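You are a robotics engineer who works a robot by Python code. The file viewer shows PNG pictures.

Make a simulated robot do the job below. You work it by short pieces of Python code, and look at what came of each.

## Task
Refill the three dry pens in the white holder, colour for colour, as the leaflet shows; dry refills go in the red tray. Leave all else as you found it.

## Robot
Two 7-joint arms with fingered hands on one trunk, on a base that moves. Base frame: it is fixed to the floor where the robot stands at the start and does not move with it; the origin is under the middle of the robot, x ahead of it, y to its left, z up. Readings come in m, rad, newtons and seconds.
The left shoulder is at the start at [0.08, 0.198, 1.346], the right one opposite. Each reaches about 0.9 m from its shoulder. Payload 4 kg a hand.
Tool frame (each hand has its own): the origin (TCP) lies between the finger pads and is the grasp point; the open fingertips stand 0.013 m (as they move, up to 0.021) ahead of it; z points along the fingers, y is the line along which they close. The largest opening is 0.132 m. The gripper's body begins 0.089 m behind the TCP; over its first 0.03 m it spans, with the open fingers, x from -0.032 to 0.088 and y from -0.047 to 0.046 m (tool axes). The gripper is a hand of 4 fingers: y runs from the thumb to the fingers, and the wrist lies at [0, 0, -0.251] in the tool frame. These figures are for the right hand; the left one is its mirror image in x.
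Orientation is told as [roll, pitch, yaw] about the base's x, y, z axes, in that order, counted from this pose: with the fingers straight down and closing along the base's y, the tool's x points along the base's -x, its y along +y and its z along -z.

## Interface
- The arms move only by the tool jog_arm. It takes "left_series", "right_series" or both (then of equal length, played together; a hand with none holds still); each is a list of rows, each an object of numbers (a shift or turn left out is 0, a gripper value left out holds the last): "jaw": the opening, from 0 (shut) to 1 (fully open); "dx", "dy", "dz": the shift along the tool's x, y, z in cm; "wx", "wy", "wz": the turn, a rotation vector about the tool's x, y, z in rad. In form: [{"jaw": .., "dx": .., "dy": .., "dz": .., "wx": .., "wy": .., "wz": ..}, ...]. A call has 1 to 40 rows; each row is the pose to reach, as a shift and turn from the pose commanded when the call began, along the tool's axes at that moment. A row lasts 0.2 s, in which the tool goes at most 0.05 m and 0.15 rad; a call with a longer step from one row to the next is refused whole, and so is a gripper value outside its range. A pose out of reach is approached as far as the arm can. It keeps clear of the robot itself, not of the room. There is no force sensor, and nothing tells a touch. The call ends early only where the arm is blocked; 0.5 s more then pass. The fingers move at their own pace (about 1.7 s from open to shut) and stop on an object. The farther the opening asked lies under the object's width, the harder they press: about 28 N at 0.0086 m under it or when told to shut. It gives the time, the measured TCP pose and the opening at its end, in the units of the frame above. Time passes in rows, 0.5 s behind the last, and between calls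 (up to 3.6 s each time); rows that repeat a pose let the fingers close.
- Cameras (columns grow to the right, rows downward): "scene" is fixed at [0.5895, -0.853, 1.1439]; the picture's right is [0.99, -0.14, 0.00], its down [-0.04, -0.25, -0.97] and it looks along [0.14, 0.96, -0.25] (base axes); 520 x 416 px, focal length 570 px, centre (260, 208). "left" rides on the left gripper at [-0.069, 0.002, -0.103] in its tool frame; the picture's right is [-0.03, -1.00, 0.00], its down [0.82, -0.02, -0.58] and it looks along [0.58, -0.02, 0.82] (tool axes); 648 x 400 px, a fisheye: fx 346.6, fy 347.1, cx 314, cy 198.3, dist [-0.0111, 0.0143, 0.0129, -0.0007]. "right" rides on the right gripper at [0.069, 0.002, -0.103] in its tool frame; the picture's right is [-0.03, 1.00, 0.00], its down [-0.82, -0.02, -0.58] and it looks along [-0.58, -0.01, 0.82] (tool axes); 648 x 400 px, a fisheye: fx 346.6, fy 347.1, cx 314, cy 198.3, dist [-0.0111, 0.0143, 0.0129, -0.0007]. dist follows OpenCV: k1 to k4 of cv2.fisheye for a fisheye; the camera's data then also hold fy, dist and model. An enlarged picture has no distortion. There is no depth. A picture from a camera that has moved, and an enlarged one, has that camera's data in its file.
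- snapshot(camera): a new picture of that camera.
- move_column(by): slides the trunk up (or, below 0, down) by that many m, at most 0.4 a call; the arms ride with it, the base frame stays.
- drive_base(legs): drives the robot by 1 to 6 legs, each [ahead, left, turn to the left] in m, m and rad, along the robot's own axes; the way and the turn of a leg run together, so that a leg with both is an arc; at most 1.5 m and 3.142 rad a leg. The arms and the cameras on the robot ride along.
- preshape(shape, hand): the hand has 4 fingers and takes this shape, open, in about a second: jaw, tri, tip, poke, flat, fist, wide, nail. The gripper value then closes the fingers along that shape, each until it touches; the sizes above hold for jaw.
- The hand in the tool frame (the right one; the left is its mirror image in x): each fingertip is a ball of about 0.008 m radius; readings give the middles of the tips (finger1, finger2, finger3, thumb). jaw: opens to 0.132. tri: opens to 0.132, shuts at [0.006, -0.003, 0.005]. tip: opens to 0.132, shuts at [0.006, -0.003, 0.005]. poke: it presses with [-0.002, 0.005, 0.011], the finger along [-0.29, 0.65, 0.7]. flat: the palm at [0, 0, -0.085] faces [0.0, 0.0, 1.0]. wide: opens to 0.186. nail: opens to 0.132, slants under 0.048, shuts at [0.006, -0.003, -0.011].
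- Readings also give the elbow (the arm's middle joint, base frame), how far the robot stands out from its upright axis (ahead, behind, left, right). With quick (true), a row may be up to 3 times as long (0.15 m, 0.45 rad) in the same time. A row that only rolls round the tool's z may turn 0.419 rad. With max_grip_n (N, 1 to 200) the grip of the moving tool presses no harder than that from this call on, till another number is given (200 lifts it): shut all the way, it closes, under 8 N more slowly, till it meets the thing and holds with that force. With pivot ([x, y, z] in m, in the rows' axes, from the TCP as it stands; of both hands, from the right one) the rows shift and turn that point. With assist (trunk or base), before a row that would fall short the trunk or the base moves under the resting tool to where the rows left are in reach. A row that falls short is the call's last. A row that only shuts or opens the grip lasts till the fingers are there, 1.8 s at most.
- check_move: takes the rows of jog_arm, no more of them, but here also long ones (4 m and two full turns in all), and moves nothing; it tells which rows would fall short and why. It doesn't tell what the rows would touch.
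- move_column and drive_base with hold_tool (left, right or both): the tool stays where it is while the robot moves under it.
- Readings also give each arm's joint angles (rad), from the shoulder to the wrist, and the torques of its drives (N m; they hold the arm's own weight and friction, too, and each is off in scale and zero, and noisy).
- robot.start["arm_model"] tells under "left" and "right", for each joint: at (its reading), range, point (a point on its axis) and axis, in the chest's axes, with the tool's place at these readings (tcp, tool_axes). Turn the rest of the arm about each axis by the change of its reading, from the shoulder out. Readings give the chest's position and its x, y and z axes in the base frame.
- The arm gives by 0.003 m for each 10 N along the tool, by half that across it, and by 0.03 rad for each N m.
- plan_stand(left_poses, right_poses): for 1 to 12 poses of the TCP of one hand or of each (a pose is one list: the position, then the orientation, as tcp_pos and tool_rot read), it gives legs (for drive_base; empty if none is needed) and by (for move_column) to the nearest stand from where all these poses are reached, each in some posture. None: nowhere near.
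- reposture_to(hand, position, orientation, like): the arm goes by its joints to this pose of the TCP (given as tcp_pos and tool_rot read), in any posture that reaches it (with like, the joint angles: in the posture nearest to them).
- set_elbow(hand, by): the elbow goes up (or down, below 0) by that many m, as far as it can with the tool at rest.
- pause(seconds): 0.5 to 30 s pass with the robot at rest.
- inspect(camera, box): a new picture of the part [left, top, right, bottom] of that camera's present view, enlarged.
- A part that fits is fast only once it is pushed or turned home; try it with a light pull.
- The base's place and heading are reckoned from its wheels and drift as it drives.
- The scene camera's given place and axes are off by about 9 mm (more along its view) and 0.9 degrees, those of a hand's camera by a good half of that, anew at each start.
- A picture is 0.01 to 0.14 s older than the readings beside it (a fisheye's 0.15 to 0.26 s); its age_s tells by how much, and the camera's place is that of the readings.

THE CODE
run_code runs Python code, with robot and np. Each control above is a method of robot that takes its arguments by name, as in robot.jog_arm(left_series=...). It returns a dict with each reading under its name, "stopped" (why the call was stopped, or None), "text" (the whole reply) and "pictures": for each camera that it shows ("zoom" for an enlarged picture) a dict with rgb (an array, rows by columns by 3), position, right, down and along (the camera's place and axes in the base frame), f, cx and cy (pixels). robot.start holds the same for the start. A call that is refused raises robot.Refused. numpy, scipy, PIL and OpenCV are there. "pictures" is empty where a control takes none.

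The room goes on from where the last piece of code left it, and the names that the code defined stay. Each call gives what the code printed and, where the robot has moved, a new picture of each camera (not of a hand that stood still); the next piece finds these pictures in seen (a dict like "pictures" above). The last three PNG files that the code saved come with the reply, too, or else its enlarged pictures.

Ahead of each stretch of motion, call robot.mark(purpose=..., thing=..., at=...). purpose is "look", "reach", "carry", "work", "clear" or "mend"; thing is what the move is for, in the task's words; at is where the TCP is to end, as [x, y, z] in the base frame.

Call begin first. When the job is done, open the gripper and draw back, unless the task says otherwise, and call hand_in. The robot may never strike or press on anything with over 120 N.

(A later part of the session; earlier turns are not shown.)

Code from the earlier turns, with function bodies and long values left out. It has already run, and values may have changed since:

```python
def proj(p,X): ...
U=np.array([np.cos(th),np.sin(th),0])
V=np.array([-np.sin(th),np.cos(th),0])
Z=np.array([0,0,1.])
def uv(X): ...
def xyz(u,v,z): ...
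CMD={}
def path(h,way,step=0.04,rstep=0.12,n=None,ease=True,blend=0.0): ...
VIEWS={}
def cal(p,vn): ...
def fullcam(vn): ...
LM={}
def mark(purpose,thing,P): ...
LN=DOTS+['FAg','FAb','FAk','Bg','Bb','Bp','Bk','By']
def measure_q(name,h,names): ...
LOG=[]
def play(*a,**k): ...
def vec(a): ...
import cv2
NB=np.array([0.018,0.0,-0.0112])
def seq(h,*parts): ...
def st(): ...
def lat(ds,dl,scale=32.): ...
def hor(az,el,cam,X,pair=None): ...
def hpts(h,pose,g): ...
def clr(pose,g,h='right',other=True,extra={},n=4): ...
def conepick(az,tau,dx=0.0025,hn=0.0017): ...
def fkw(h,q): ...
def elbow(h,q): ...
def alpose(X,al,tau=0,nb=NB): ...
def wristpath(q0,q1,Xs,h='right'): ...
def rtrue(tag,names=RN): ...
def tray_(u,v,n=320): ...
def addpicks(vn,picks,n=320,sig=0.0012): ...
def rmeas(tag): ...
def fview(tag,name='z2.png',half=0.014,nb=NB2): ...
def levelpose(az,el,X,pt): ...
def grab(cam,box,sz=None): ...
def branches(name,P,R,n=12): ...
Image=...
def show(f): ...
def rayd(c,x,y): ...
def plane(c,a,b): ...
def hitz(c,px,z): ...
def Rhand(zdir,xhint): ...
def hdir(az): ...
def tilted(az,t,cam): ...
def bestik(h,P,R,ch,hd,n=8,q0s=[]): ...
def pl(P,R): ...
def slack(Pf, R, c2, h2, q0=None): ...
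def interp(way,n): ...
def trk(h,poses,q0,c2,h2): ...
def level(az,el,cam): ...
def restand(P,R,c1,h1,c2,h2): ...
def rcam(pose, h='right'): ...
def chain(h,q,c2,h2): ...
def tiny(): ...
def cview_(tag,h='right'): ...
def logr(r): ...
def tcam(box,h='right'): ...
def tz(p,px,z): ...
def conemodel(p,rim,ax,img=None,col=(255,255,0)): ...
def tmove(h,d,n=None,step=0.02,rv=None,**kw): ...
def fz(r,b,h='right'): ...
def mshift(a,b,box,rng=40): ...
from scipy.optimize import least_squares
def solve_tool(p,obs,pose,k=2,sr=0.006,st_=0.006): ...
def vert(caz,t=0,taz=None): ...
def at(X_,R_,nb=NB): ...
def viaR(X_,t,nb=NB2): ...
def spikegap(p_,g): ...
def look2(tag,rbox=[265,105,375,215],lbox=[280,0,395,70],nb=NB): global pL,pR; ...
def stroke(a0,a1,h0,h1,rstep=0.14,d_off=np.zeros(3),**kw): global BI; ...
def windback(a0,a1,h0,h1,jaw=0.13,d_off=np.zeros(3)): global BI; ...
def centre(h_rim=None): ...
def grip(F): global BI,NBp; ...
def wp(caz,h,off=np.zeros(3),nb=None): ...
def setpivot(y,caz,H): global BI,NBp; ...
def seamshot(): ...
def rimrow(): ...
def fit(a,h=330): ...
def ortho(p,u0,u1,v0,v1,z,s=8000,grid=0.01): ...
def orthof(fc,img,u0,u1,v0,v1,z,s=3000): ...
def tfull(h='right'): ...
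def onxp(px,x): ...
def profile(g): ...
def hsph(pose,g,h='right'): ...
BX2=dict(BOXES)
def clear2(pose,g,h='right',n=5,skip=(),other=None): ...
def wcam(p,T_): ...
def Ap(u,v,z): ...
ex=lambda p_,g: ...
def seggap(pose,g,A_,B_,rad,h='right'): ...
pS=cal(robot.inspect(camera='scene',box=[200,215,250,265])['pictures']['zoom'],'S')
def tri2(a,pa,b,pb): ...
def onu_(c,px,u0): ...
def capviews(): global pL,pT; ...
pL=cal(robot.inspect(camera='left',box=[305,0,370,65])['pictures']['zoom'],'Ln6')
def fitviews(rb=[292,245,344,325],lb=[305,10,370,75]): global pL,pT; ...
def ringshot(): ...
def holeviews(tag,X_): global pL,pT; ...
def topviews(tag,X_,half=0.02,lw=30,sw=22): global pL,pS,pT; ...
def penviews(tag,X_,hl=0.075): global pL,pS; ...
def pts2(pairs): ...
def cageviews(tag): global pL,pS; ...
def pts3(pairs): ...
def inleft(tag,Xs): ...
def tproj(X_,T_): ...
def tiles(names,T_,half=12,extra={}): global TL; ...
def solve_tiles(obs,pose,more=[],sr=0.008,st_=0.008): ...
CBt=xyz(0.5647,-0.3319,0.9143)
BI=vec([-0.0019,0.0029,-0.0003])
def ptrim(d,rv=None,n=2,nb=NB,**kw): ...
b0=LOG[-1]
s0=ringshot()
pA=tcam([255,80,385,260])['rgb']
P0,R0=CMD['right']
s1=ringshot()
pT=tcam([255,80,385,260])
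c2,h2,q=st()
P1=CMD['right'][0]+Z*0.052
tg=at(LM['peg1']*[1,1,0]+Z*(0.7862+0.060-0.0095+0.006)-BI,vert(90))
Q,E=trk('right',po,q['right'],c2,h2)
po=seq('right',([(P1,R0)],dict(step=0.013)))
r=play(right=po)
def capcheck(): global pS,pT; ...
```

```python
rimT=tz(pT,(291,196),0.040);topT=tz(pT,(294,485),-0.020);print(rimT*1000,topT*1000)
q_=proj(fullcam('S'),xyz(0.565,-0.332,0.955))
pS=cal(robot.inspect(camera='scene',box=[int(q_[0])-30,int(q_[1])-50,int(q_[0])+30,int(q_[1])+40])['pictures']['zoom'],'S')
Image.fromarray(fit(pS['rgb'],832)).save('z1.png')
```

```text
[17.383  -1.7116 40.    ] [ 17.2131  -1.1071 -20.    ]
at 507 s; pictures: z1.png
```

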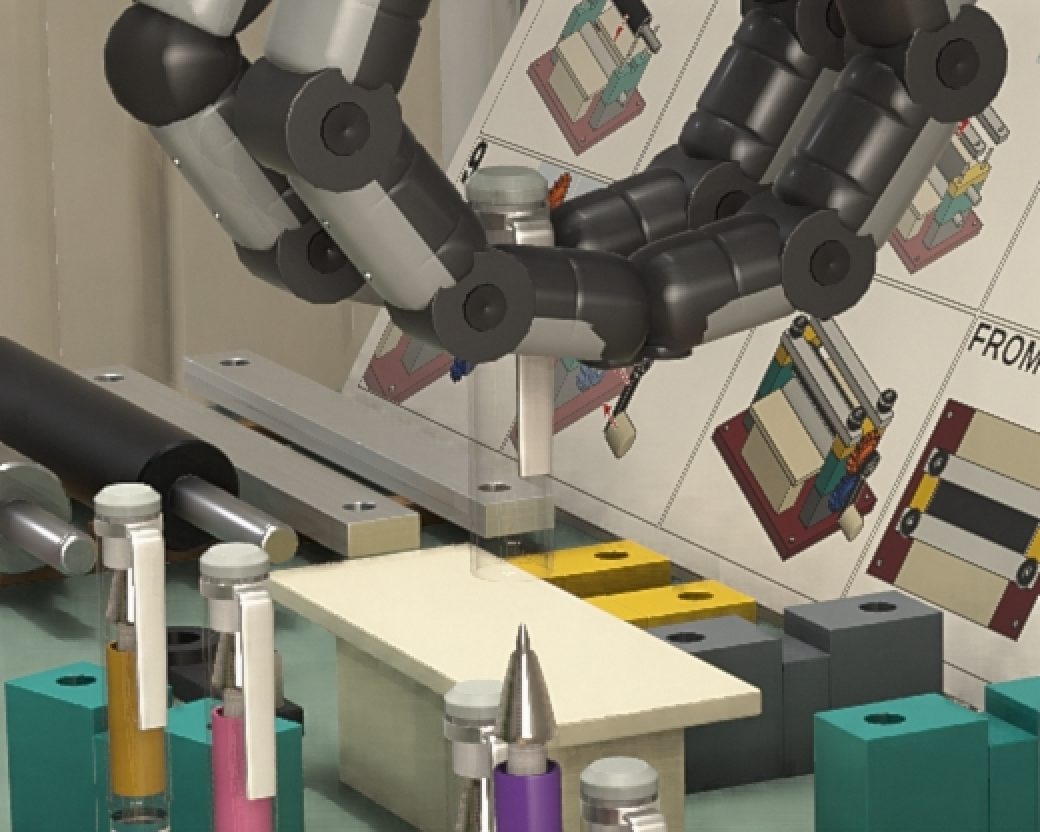

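```python
rimT=np.array([0.0174,-0.0016,0.040])
tg=at(LM['peg1']+Z*0.008-BI,vert(90),rimT);P1=CMD['right'][0]
mark('carry','purple cap',tg[0]-Z*0.026)
po=path('right',[(P1+vec([0.06,-0.025,0.0]),R0),(tg[0]+vec([-0.01,0.004,0.05]),tg[1]),tg],step=0.028,blend=0.9)
print(min(min(clear2((p+BI,R_),3,n=1).values()) for p,R_ in po), [uv(p+R_@rimT+BI).round(3).tolist() for p,R_ in po])
r=play(right=po+[po[-1]])
def pegviews(X_):
    global pT,pS
    q_=proj(fullcam('S'),X_);pS=cal(robot.inspect(camera='scene',box=[int(q_[0])-22,int(q_[1])-30,int(q_[0])+22,int(q_[1])+22])['pictures']['zoom'],'S')
    pT=tcam([280,50,350,130]);Image.fromarray(np.hstack([pT['rgb'],fit(pS['rgb'],648)])).save('z1.png')
pegviews(LM['peg1']);print(proj(pT,rimT))
```

```text
19.9 [[0.569, -0.335, 0.936], [0.585, -0.341, 0.936], [0.609, -0.351, 0.935], [0.632, -0.36, 0.927], [0.653, -0.366, 0.912], [0.673, -0.372, 0.894], [0.694, -0.378, 0.877], [0.714, -0.383, 0.86], [0.73, -0.388, 0.84], [0.738, -0.391, 0.816], [0.742, -0.392, 0.8], [0.743, -0.393, 0.794]]
right t 510.0 uvz [ 0.7427 -0.408   0.8374] err mm(uvz) [-3.4  5.1  2.9] rot err [-0.    -0.008 -0.004] gap 0.004
  tips [[0.0178, 0.0105, -0.0108], [-0.0183, 0.0062, -0.0126], [-0.0186, -0.0059, -0.0116], [0.0187, -0.0126, -0.0112]] 
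  q [-0.073, 0.162, 0.508, 0.915, 0.616, -1.922, 0.675] chest [0.274, -0.1432, 1.3957]
[300.5835 467.1685]
at 510 s; pictures: scene, right, z1.png
```

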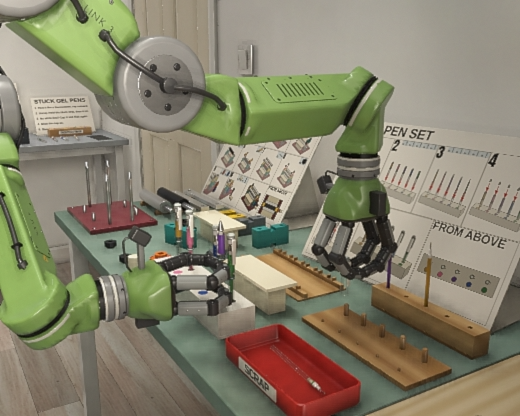

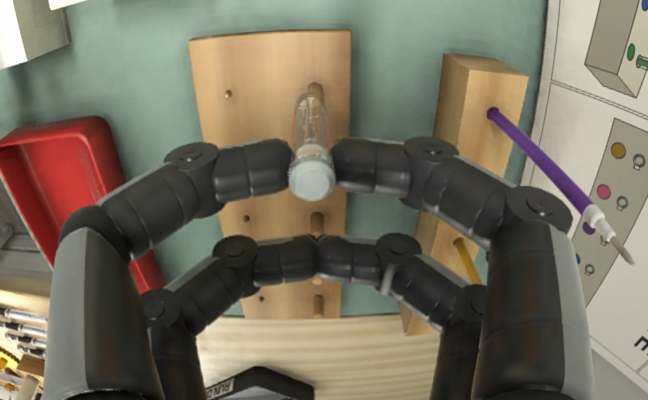

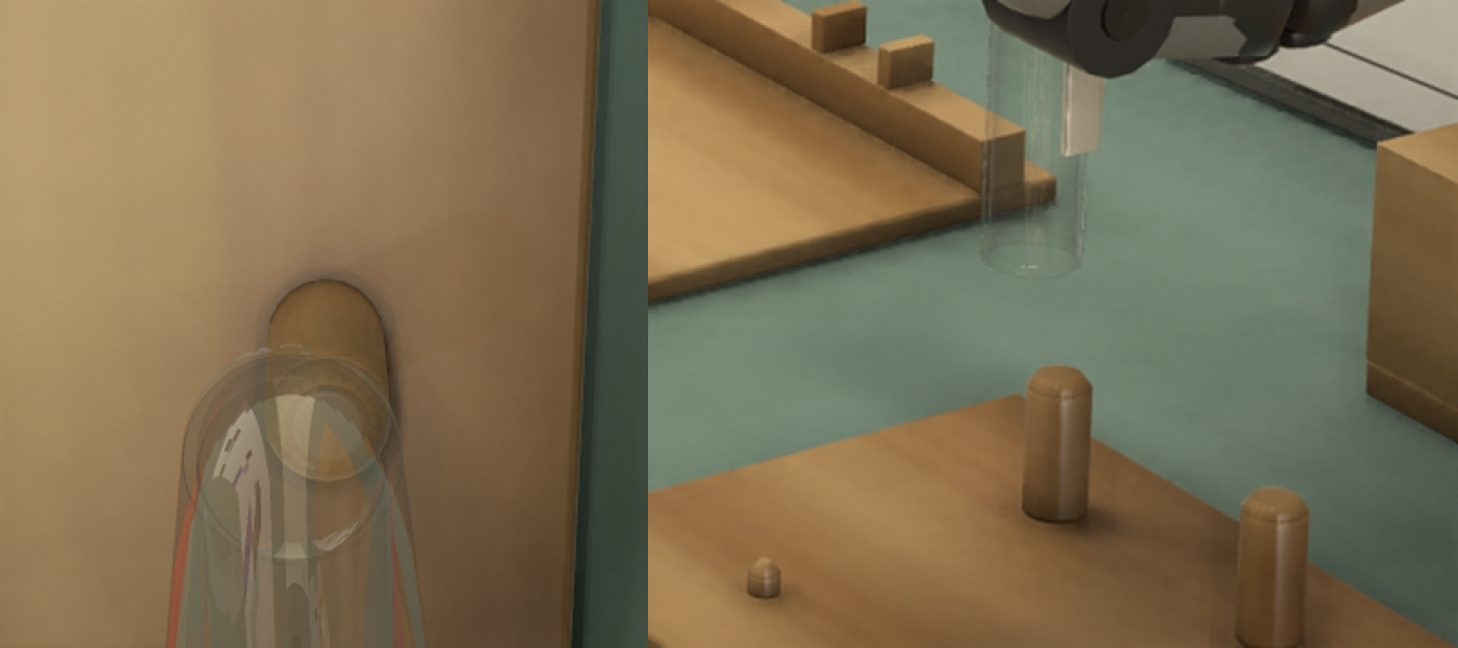

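```python
def reloff(Xw,px_w_R,px_h_R,zh,px_w_S,px_h_S,camS=None,pose=None):
    "held point (seen at px_h_R, at tool depth zh) minus world point Xw, from the right camera and one other"
    camS=pS if camS is None else camS;R_=(CMD['right'] if pose is None else pose)[1]
    Ht=tz(pT,px_h_R,zh);o,d=rayd(pT,*px_w_R)
    bias=np.array(px_w_S)-proj(camS,Xw);o2,d2=rayd(camS,*(np.array(px_h_S)-bias))
    def f(x): return np.r_[np.cross(Ht-R_.T@x-o,d),np.cross(Xw+x-o2,d2)]*1000
    s=least_squares(f,np.zeros(3),x_scale=1e-3);x=s.x
    print('held in tool',(Ht*1000).round(1),'held minus target uvz',(np.array([x@U,x@V,x[2]])*1000).round(2),'res',np.linalg.norm(s.fun).round(2))
    return x
d_=reloff(LM['peg1'],(331,427),(292,452),0.040,(1058-648,372),(1032-648,258),camS=dict(pS,f=pS['f']*648/pS['rgb'].shape[0],cx=pS['cx']*648/pS['rgb'].shape[0],cy=pS['cy']*648/pS['rgb'].shape[0]))
tiny()
```

```text
held in tool [18.3 -2.1 40. ] held minus target uvz [-2.16  3.35 14.04] res 0.23
at 510 s; pictures: z0.png
```

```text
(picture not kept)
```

```python
P1,R0=CMD['right'];b0=LOG[-1]
Pa=P1-np.array([d_[0],d_[1],0])
po=[(P1+(Pa-P1)*s-Z*z/1000,R0) for s,z in ((0.5,2),(1,6),(1,10),(1,14),(1,19),(1,25),(1,29.5),(1,31.5),(1,31.5))]
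r=play(right=po);print(fz(r,b0))
pegviews(LM['peg1'])
```

```text
right t 512.3 uvz [ 0.7465 -0.4142  0.8058] err mm(uvz) [-1.8  2.2  2.8] rot err [-0.    -0.008 -0.004] gap 0.0037
  tips [[0.0178, 0.0105, -0.0108], [-0.0183, 0.0062, -0.0126], [-0.0186, -0.0059, -0.0116], [0.0187, -0.0126, -0.0112]] 
  q [-0.063, 0.227, 0.414, 0.846, 0.55, -1.784, 0.6] chest [0.2741, -0.1431, 1.3957]
[-0.23  0.69 -0.09 -0.39  0.   -0.06  0.02]
at 512 s; pictures: scene, right, z1.png
```

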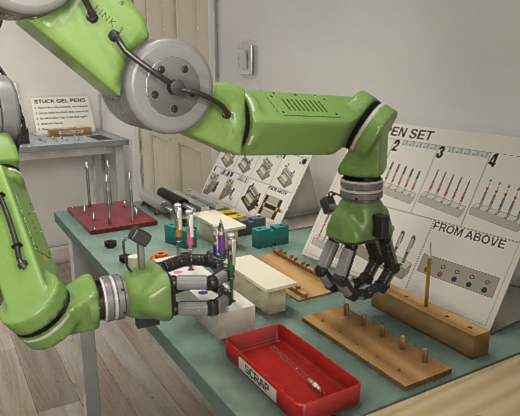

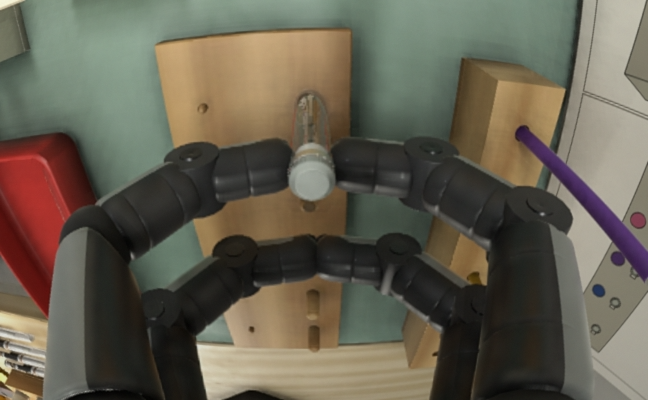

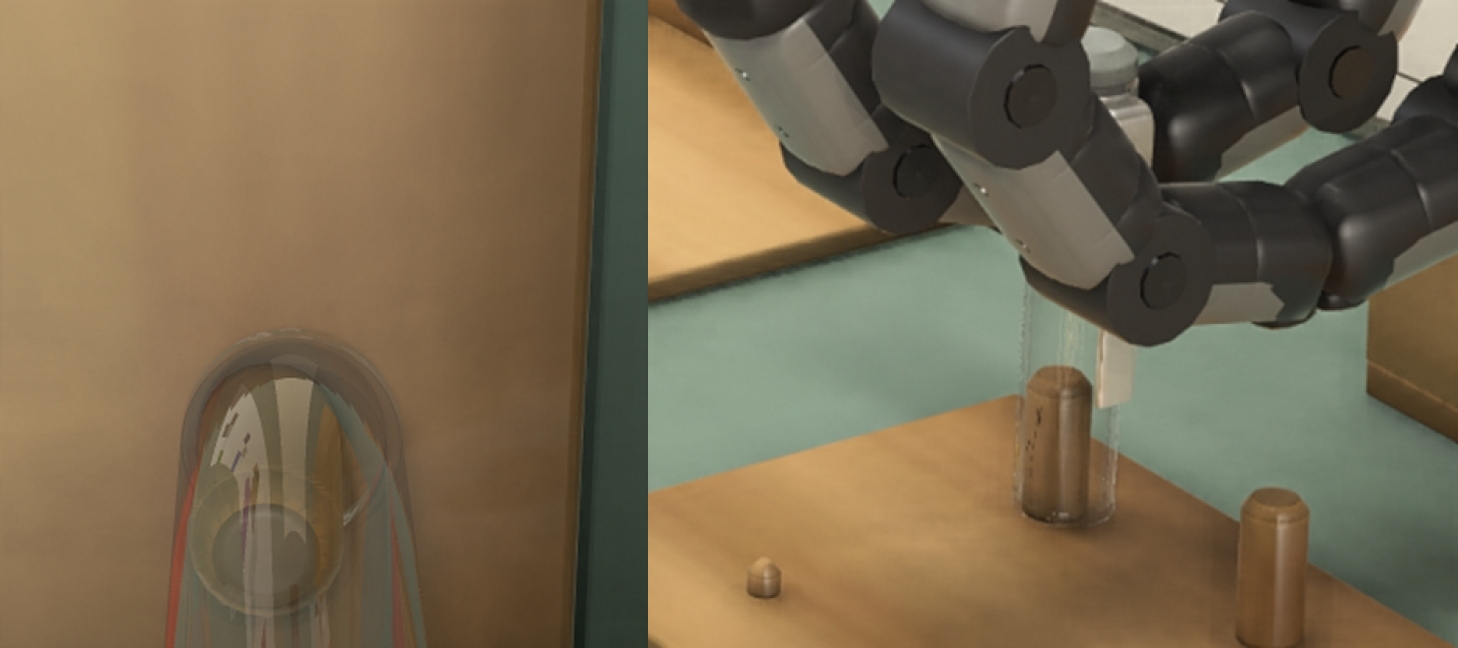

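```python
CAPP=CMD['right']
def coneviews(tag,X_=None):
    global pL,pS
    X_=CBt+Z*0.005 if X_ is None else X_
    measure_q(tag,'left',LN);VIEWS[tag]['use']=False;print('left true',uv(VIEWS[tag]['fit'][0]),list(VIEWS[tag]['obs']))
    pL=cal(robot.inspect(camera='left',box=[310,0,376,66])['pictures']['zoom'],tag)
    q=proj(fullcam('S'),X_);pS=cal(robot.inspect(camera='scene',box=[int(q[0])-15,int(q[1])-18,int(q[0])+15,int(q[1])+18])['pictures']['zoom'],'S')
    pS=scaled(pS,648);Image.fromarray(np.hstack([pL['rgb'],pS['rgb']])).save('z1.png')
def scaled(p,h):
    s=h/p['rgb'].shape[0];return dict(p,rgb=cv2.resize(p['rgb'],(int(round(p['rgb'].shape[1]*s)),h),interpolation=cv2.INTER_CUBIC),f=p['f']*s,cx=p['cx']*s,cy=p['cy']*s)
coneviews('Lp5')
```

```text
left true [ 0.5739 -0.3319  0.8445] ['dotp', 'dotk', 'Bp', 'Bk', 'By']
at 512 s; pictures: z1.png
```

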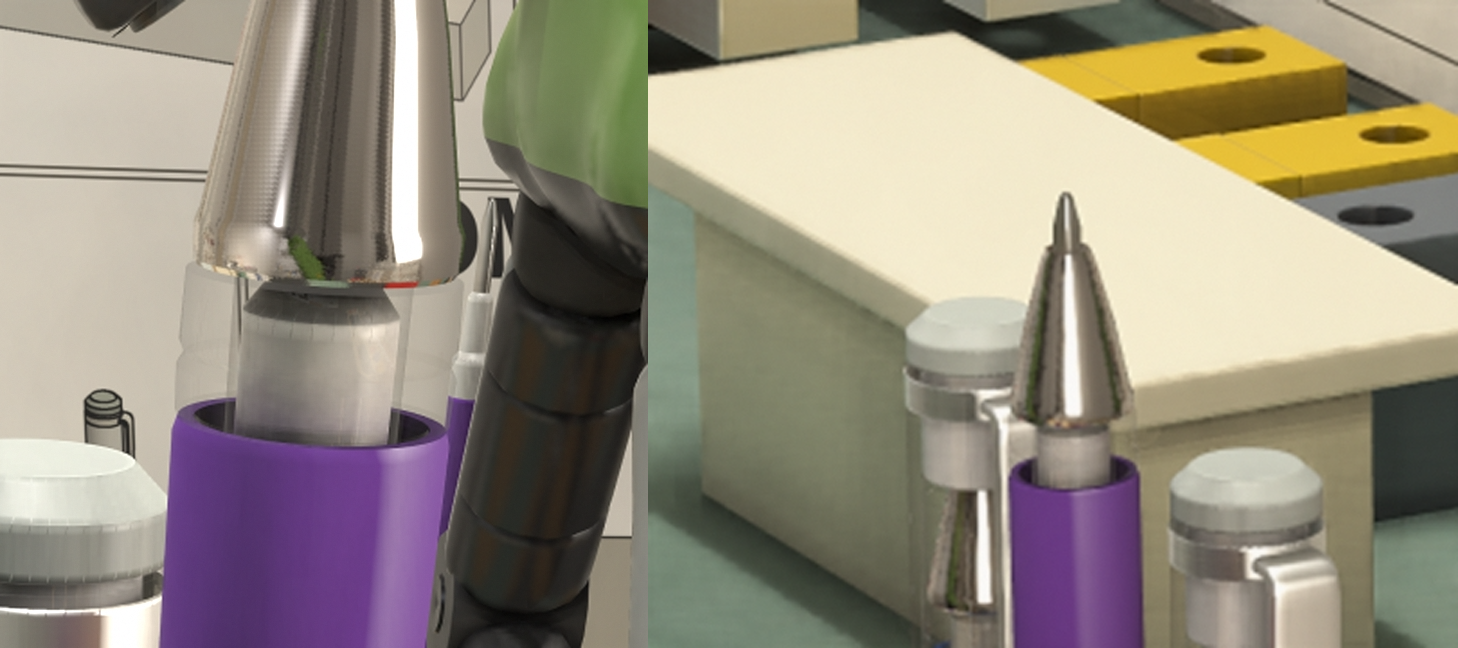

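```python
Xr,e=tri2(pL,(327,267),pS,(1072-648,410));print(uv(Xr),e)
Xs_,e=tri2(pL,(311.5,422),pS,(1074-648,471));print(uv(Xs_),e)
print(uv(onu_(pS,(1066-648,193),Xr@U-0.0000)), 'tip by v',uv(pS['position']+rayd(pS,1066-648,193)[1]*((Xr@V-pS['position']@V)/(rayd(pS,1066-648,193)[1]@V))))
tight0=robot.inspect(camera='left',box=[310,0,376,66])['pictures']['zoom']['rgb']
CBt=Xr.copy()
for caz in (-12,30,90,150,180,210,270,330):
    print(caz,clear2(at(CBt+Z*0.009,vert(caz)),17,n=3,other=(VIEWS['Lp5']['fit'],6,'left')))
c2,h2,q=st()
po=[wp(a,9.5) for a in np.arange(90,-13,-6)]+[wp(a,9.5) for a in np.arange(-12,335,6)]
Q,E=trk('right',path('right',[(CMD['right'][0]+Z*0.1,R0),wp(90,9.5)])+po,q['right'],c2,h2);print(E.max(),Q.min(0).round(2),Q.max(0).round(2))
tiny()
```

```text
[ 0.5652 -0.3325  0.9143] 1.3
[ 0.5654 -0.3324  0.9093] 1.23
[ 0.5652 -0.3321  0.9308] tip by v [ 0.5651 -0.3325  0.931 ]
-12 {'green': 14.6, 'blue': 25.2, 'other': 38.0}
30 {'green': 16.2, 'other': 26.4, 'blue': 36.2}
90 {'green': 12.1, 'other': 36.4, 'blue': 44.5}
150 {'green': 12.8, 'blue': 26.3, 'other': 42.9}
180 {'green': 13.8, 'blue': 25.1, 'other': 43.7}
210 {'green': 15.5, 'blue': 17.2, 'other': 44.0}
270 {'green': 12.1, 'blue': 15.7, 'other': 36.4}
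330 {'green': 12.8, 'blue': 26.3, 'other': 30.2}
1.7383896186019988e-06 [-0.4  -0.82  0.32  0.84  0.57 -2.68 -2.69] [-0.06  0.24  1.28  1.94  1.13 -1.81  2.89]
at 512 s; pictures: z0.png
```

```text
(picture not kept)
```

```python
CBt=xyz(0.5652,-0.3325,0.9140);BI=vec([-0.0019,0.0040,0.0006]);NBp=NB+np.array([0,-0.001,0])
P1,R0=CMD['right']
mark('clear','purple cap',P1+Z*0.03)
r=play(right=[CMD['right']],rjaw=0.14,quiet=True)
tg=wp(-12,10)
way=[(P1+Z*0.035,R0),at(xyz(0.69,-0.375,0.935)-BI,vert(62)),at(CBt+Z*0.045-BI+vec([0.012,-0.004,0]),vert(-2)),wp(-12,30),tg]
po=path('right',way,step=0.035,rstep=0.135,blend=0.5)
print(len(po),min(min(clear2((p+BI,R_),18,n=1,other=(VIEWS['Lp5']['fit'],6,'left')).values()) for p,R_ in po),[seggap((p+BI,R_),18,CBt-Z*0.02,CBt+Z*0.0174,0.004) for p,R_ in po][-8:],[seggap((p+BI,R_),18,LM['peg1'],LM['peg1']+Z*0.036,0.0065) for p,R_ in po][:5])
mark('reach','purple cone',tg[0])
r=play(right=po+[po[-1]],rjaw=0.15)
look2('Lp6',lbox=[285,0,400,70]);centre()
```

```text
19 11.1 [15.0, 10.0, 14.2, 20.8, 13.8, 6.4, 5.0, 5.0] [-0.2, 3.2, 20.5, 37.7, 61.0]
right t 517.7 uvz [ 0.5455 -0.3286  0.9132] err mm(uvz) [-3.8  5.1  1. ] rot err [-0.002 -0.005 -0.001] gap 0.02
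  tips [[0.0188, 0.0179, -0.0112], [-0.0181, 0.0178, -0.0108], [-0.0176, -0.018, -0.0109], [0.019, -0.0172, -0.012]] 
  q [-0.393, -0.824, 1.264, 1.312, 0.754, -2.175, 2.913] chest [0.272, -0.1442, 1.3945]
left true [ 0.5735 -0.3321  0.8443]
-0.002 [296. 283.]
-0.0178 [297. 437.]
at 518 s; pictures: scene, right, z1.png
```

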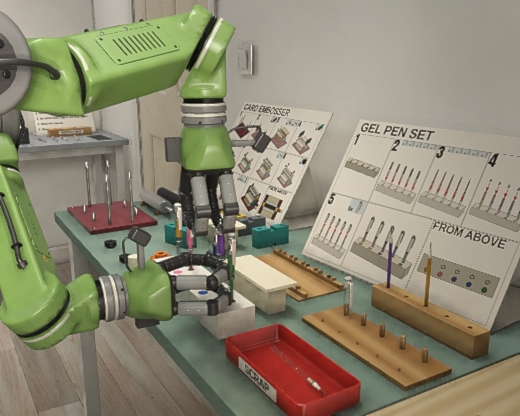

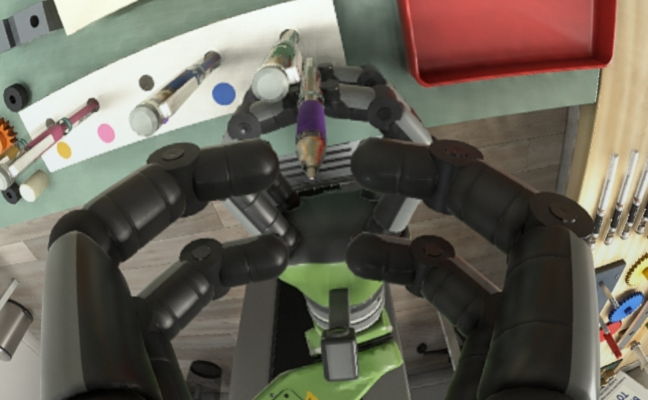

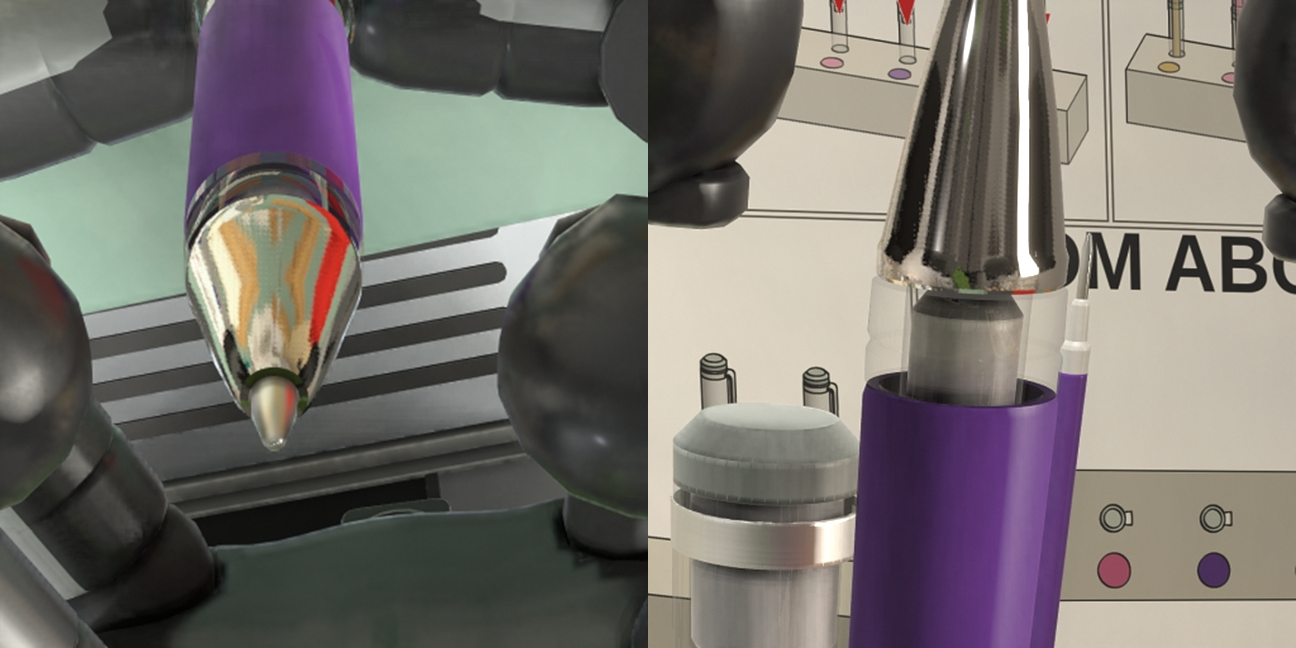

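```python
BI=BI+Z*0.0007   # nails at the rim for H = 9
tg=wp(-12,9.0)
r=play(right=[tg,tg],rjaw=0.10)
look2('Lp6',lbox=[285,0,400,70])
```

```text
right t 518.6 uvz [ 0.5456 -0.3294  0.9106] err mm(uvz) [-3.6  4.3  0.1] rot err [-0.001 -0.005 -0.001] gap 0.0155
  tips [[0.0185, 0.0147, -0.0118], [-0.0182, 0.0153, -0.012], [-0.0177, -0.0141, -0.012], [0.0193, -0.0143, -0.012]] 
  q [-0.393, -0.824, 1.26, 1.314, 0.75, -2.169, 2.909] chest [0.272, -0.1442, 1.3945]
left true [ 0.5736 -0.332   0.8443]
at 519 s; pictures: scene, right, z1.png
```

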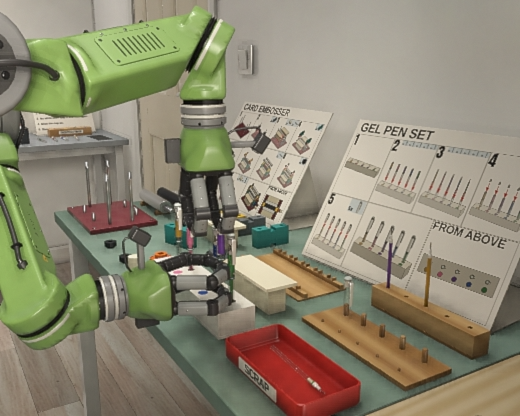

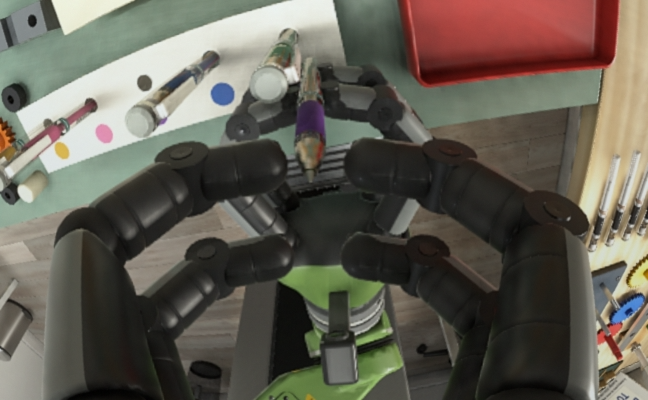

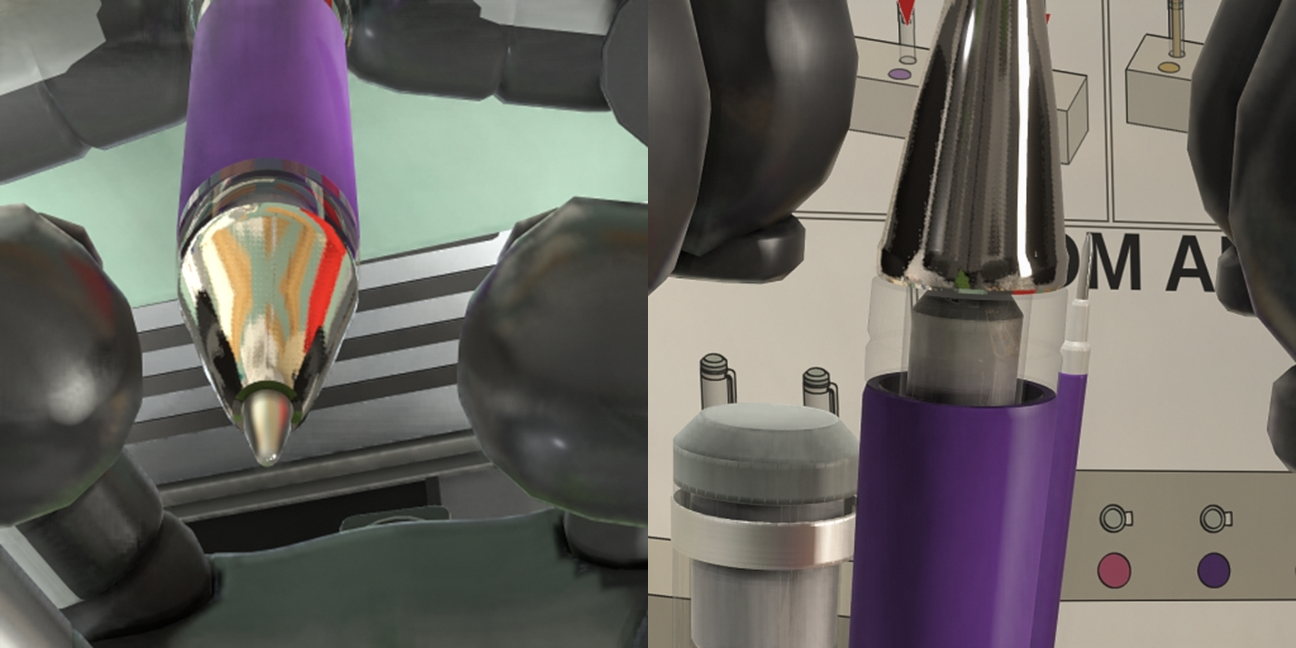

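```python
def seam2():
    a=robot.inspect(camera='left',box=[310,0,376,66])['pictures']['zoom']['rgb']
    b=robot.inspect(camera='left',box=[290,190,360,260])['pictures']['zoom']['rgb']
    return a,b
A0,B0=seam2()
BI=BI+CMD['right'][1]@np.array([0,0.0006,0])
mark('work','purple cone',wp(330,10.3)[0])
r=play(right=[wp(-12,9.4)],quiet=True)
t=grip(18);b0=LOG[-1];print('pinch y',(t[0,1]+t[3,1])/2*1000)
A1,B1=seam2()
setpivot((t[0,1]+t[3,1])/2,-12,9.4)
r=stroke(-12,180,9.4,9.9);print(fz(r,b0))
A2,B2=seam2()
Image.fromarray(np.vstack([np.hstack([A0,A1,A2]),np.hstack([B0,B1,B2])])).save('z1.png')
```

```text
tips [[17.6, 9.0, -10.3], [-18.0, 5.6, -13.5], [-18.6, -5.0, -12.3], [19.1, -10.4, -9.6]]
pinch y -0.7000000000000001
right t 525.9 uvz [ 0.5834 -0.3315  0.9126] err mm(uvz) [-1.8  4.   1.2] rot err [ 0.001 -0.008 -0.003] gap 0.0001
  tips [[0.0176, 0.009, -0.0103], [-0.018, 0.0056, -0.0135], [-0.0186, -0.005, -0.0123], [0.0191, -0.0104, -0.0096]] 
  q [-0.342, -0.478, 0.862, 1.503, 0.904, -2.398, -0.34] chest [0.2723, -0.1439, 1.3945]
[ 0.28  0.97 -0.55 -0.42 -0.23 -0.58 -0.02]
at 526 s; pictures: scene, right, left, z1.png
```

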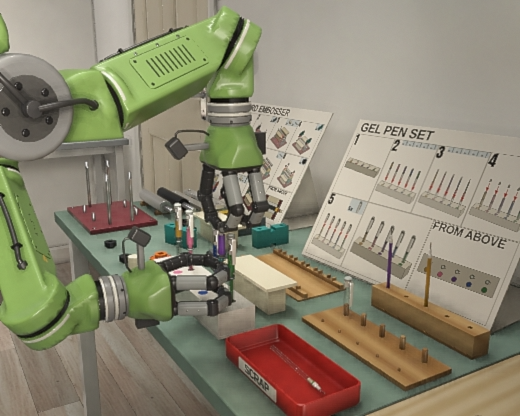

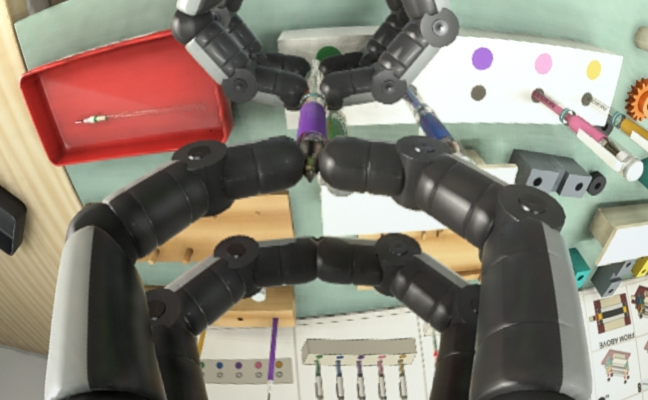

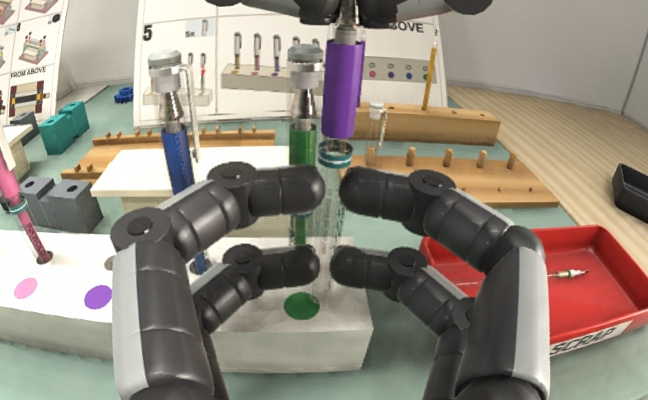

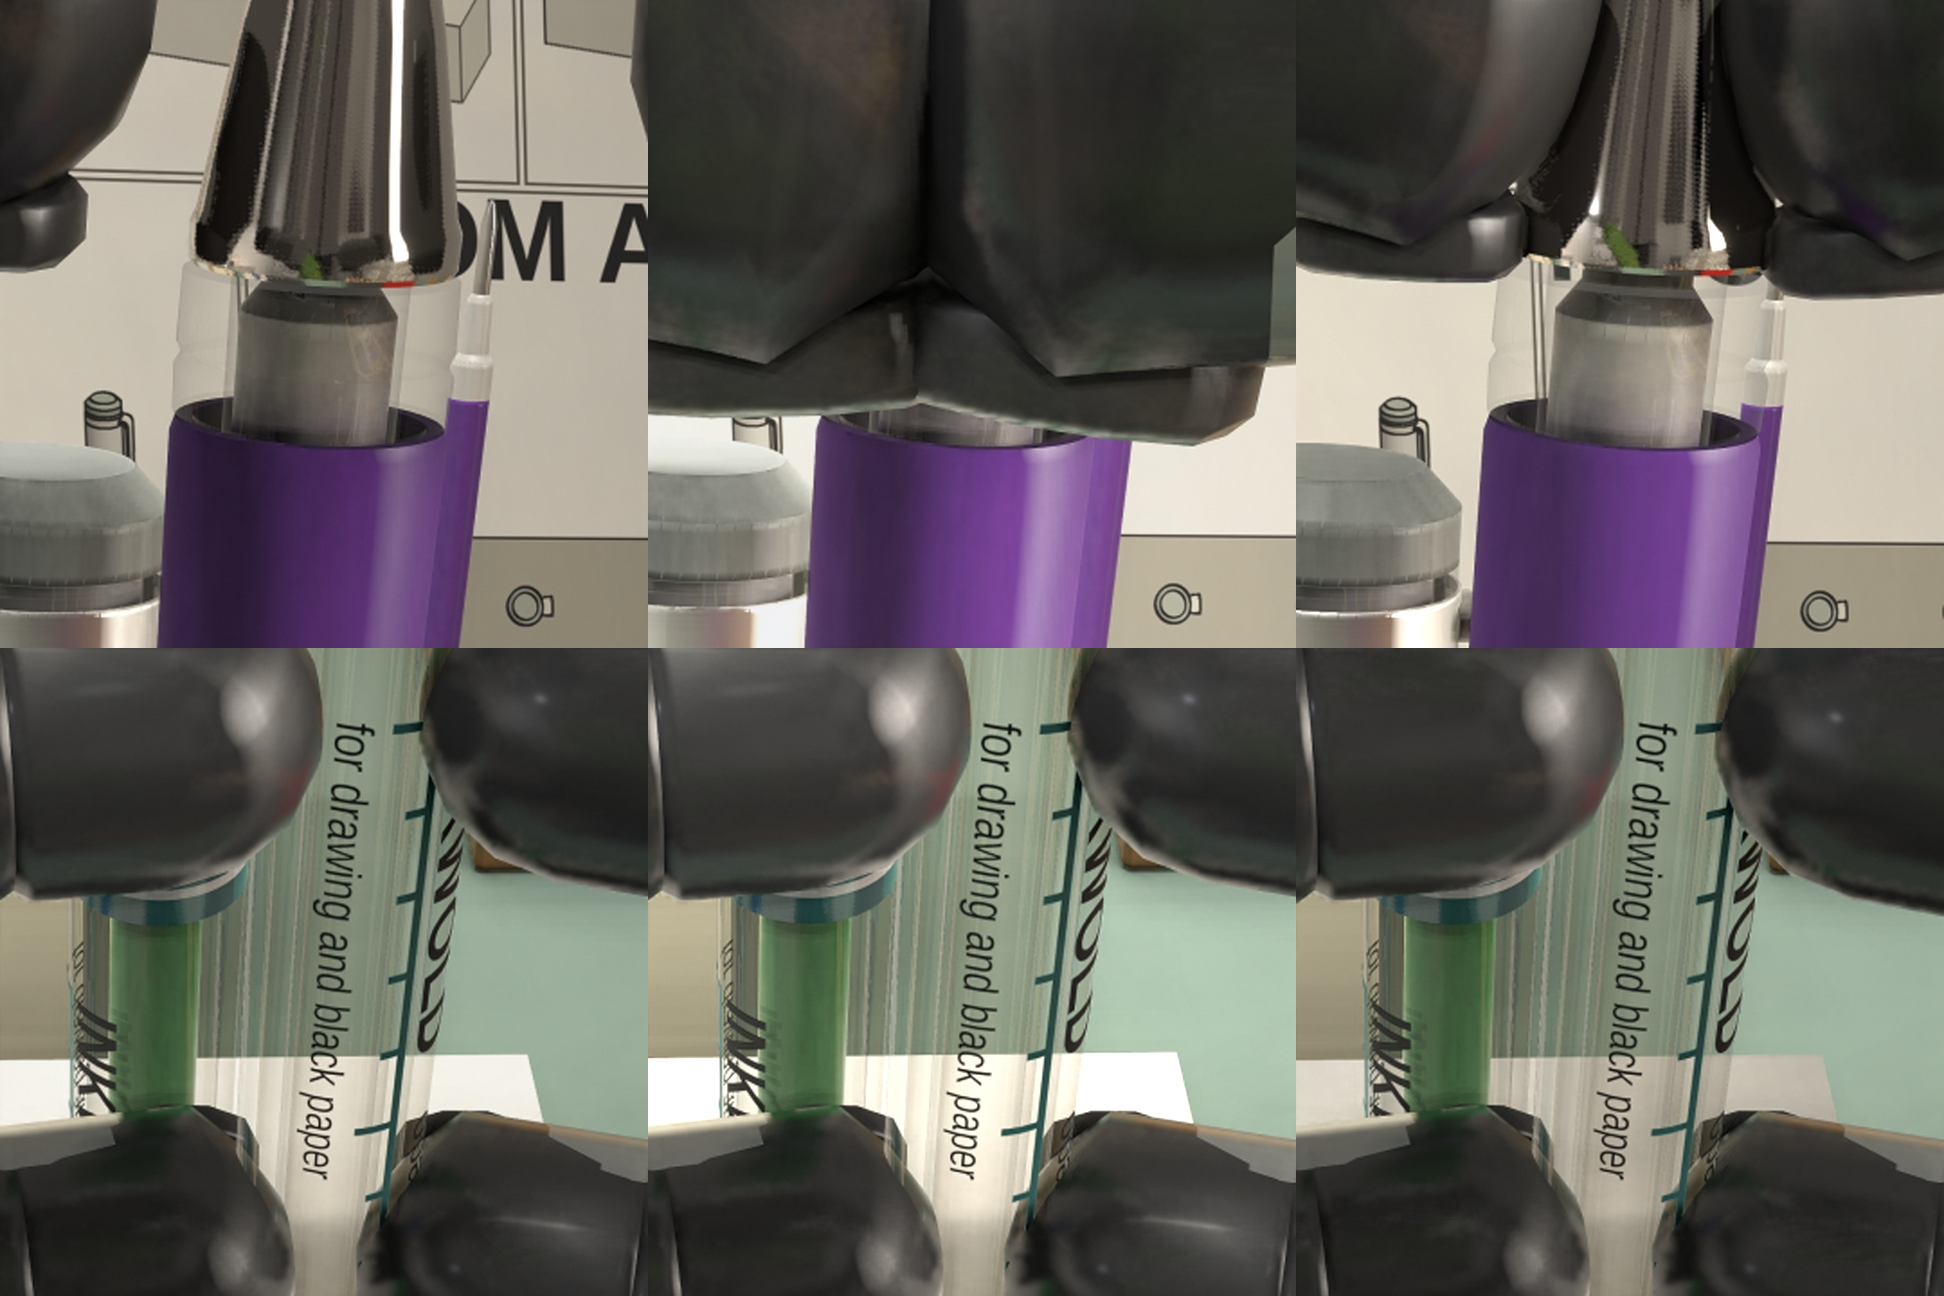

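```python
r=stroke(180,330,10.0,10.5,max_grip_n=12,quiet=True)
r=windback(330,-12,10.5,10.3)
look2('Lp7',lbox=[285,0,400,70]);centre()
capA,capB=LM['peg1']*[1,1,0]+Z*0.7676,LM['peg1']*[1,1,0]+Z*0.8276
for k in ('pin1','pin2','pin3'):
  for caz in (0,20,45,70,90,110):
    tg=at(LM[k]*[1,1,0]+Z*(0.7676+0.009),vert(caz))
    print(k,caz,clear2(tg,16,n=3,skip=('board','table')),seggap(tg,16,capA,capB,0.008))
```

```text
right t 536.7 uvz [ 0.5459 -0.3296  0.9109] err mm(uvz) [-3.5  3.6 -0.9] rot err [-0.004 -0.006  0.001] gap 0.0167
  tips [[0.018, 0.0172, -0.0101], [-0.018, 0.016, -0.011], [-0.0184, -0.017, -0.0112], [0.019, -0.0162, -0.0103]] 
  q [-0.391, -0.894, 1.403, 1.197, 0.712, -2.108, 2.871] chest [0.2719, -0.1431, 1.3932]
left true [ 0.5735 -0.3319  0.8443]
-0.002 [296. 283.]
-0.0178 [297. 437.]
pin1 0 {'plate': -2.9, 'cream': 11.0, 'pegs': 29.3} 21.4
pin1 20 {'plate': 0.0, 'cream': 14.0, 'pegs': 17.0} 23.9
pin1 45 {'pegs': 4.0, 'plate': 11.8, 'tray': 16.6} 12.6
pin1 70 {'pegs': -3.1, 'tray': 16.9, 'plate': 30.7} -3.9
pin1 90 {'pegs': -5.1, 'tray': 24.7, 'holder': 45.9} -18.9
pin1 110 {'pegs': -9.8, 'tray': 27.1, 'rack': 41.5} -4.2
pin2 0 {'pegs': 29.2, 'tray': 31.9, 'plate': 36.0} 24.1
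pin2 20 {'pegs': 16.9, 'tray': 20.9, 'plate': 39.2} 25.8
pin2 45 {'pegs': 3.9, 'tray': 14.5, 'plate': 51.3} 21.5
pin2 70 {'pegs': -3.3, 'tray': 17.0, 'rack': 53.0} 27.7
pin2 90 {'pegs': -5.2, 'tray': 24.8, 'rack': 50.0} 20.3
pin2 110 {'pegs': -9.8, 'tray': 27.2, 'rack': 41.4} 3.1
pin3 0 {'pegs': 29.1, 'tray': 32.0, 'refills': 50.5} 31.6
pin3 20 {'pegs': 16.8, 'tray': 21.0, 'refills': 53.6} 48.7
pin3 45 {'pegs': 3.8, 'tray': 14.6, 'rack': 64.6} 37.4
pin3 70 {'pegs': -3.4, 'tray': 17.1, 'rack': 52.9} 35.3
pin3 90 {'pegs': -5.3, 'tray': 24.9, 'rack': 49.9} 42.8
pin3 110 {'pegs': -9.8, 'tray': 27.3, 'rack': 41.3} 42.4
at 537 s; pictures: scene, right, left, z1.png
```

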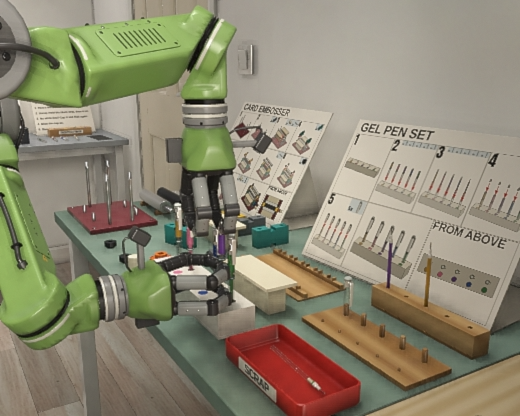

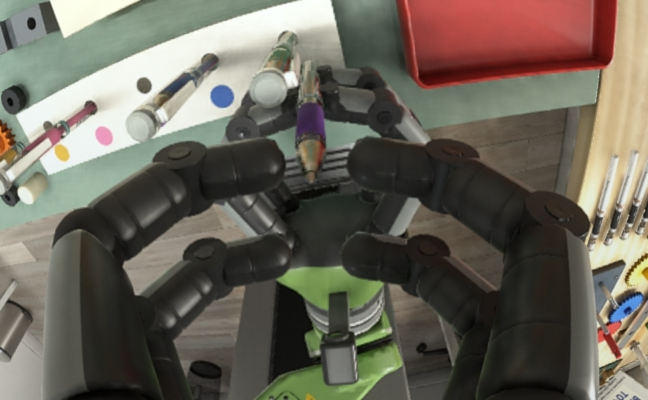

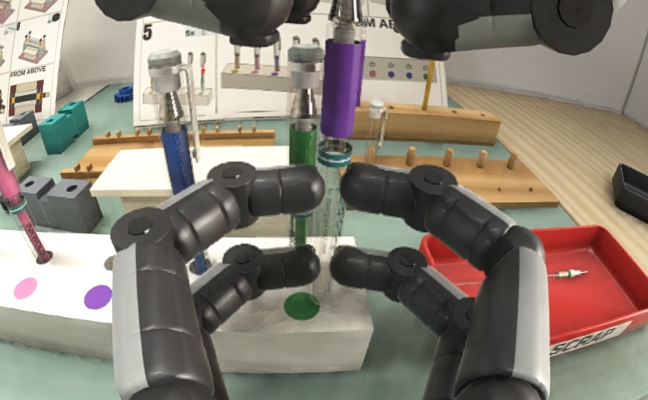

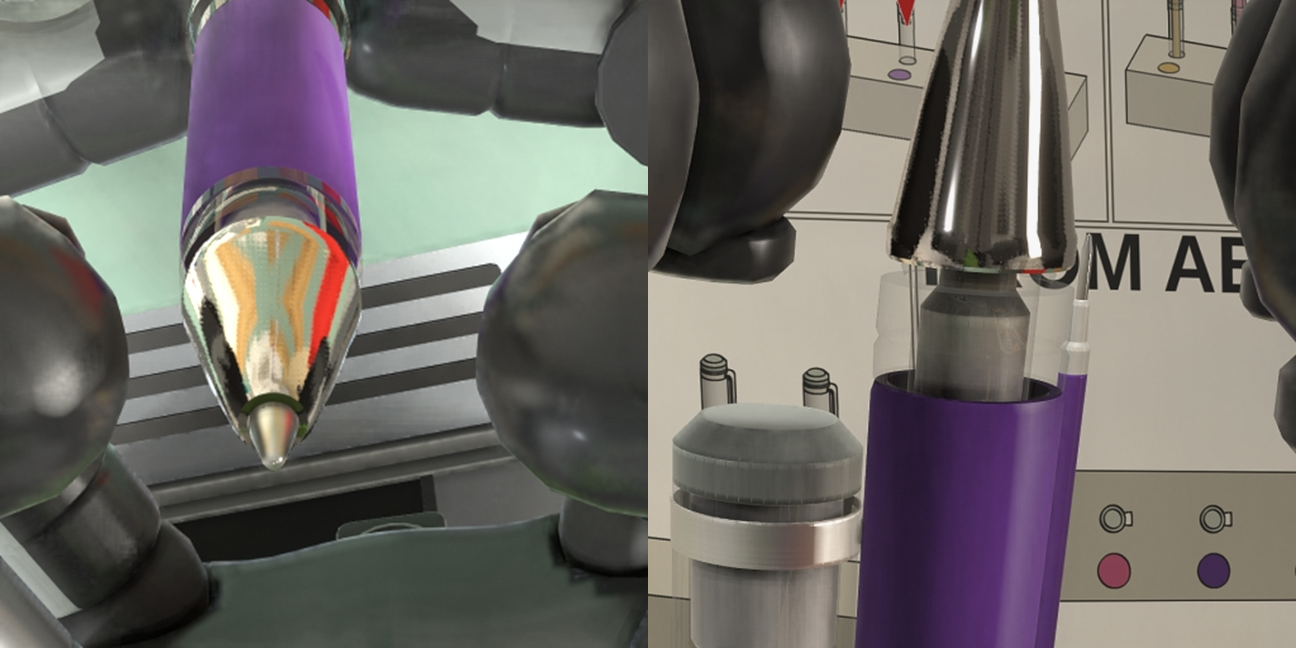

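```python
r=play(right=[wp(-12,11.4)],quiet=True)
t=grip(10);setpivot((t[0,1]+t[3,1])/2,-12,11.4)
r=stroke(-12,180,11.4,11.4)
A2,B2=seam2()
Image.fromarray(np.hstack([A0,A2,B2])).save('z1.png')
```

```text
tips [[18.5, 9.6, -11.0], [-18.7, 6.2, -11.9], [-17.5, -5.7, -12.2], [19.0, -10.3, -10.4]]
right t 544.8 uvz [ 0.5826 -0.3322  0.9141] err mm(uvz) [-2.5  4.   1.2] rot err [-0.001 -0.012 -0.003] gap 0.0007
  tips [[0.0173, 0.0096, -0.0114], [-0.0187, 0.0062, -0.0119], [-0.0175, -0.0057, -0.0122], [0.019, -0.0103, -0.0104]] 
  q [-0.342, -0.515, 0.939, 1.457, 0.894, -2.389, -0.346] chest [0.2725, -0.1437, 1.3905]
at 545 s; pictures: scene, right, z1.png
```

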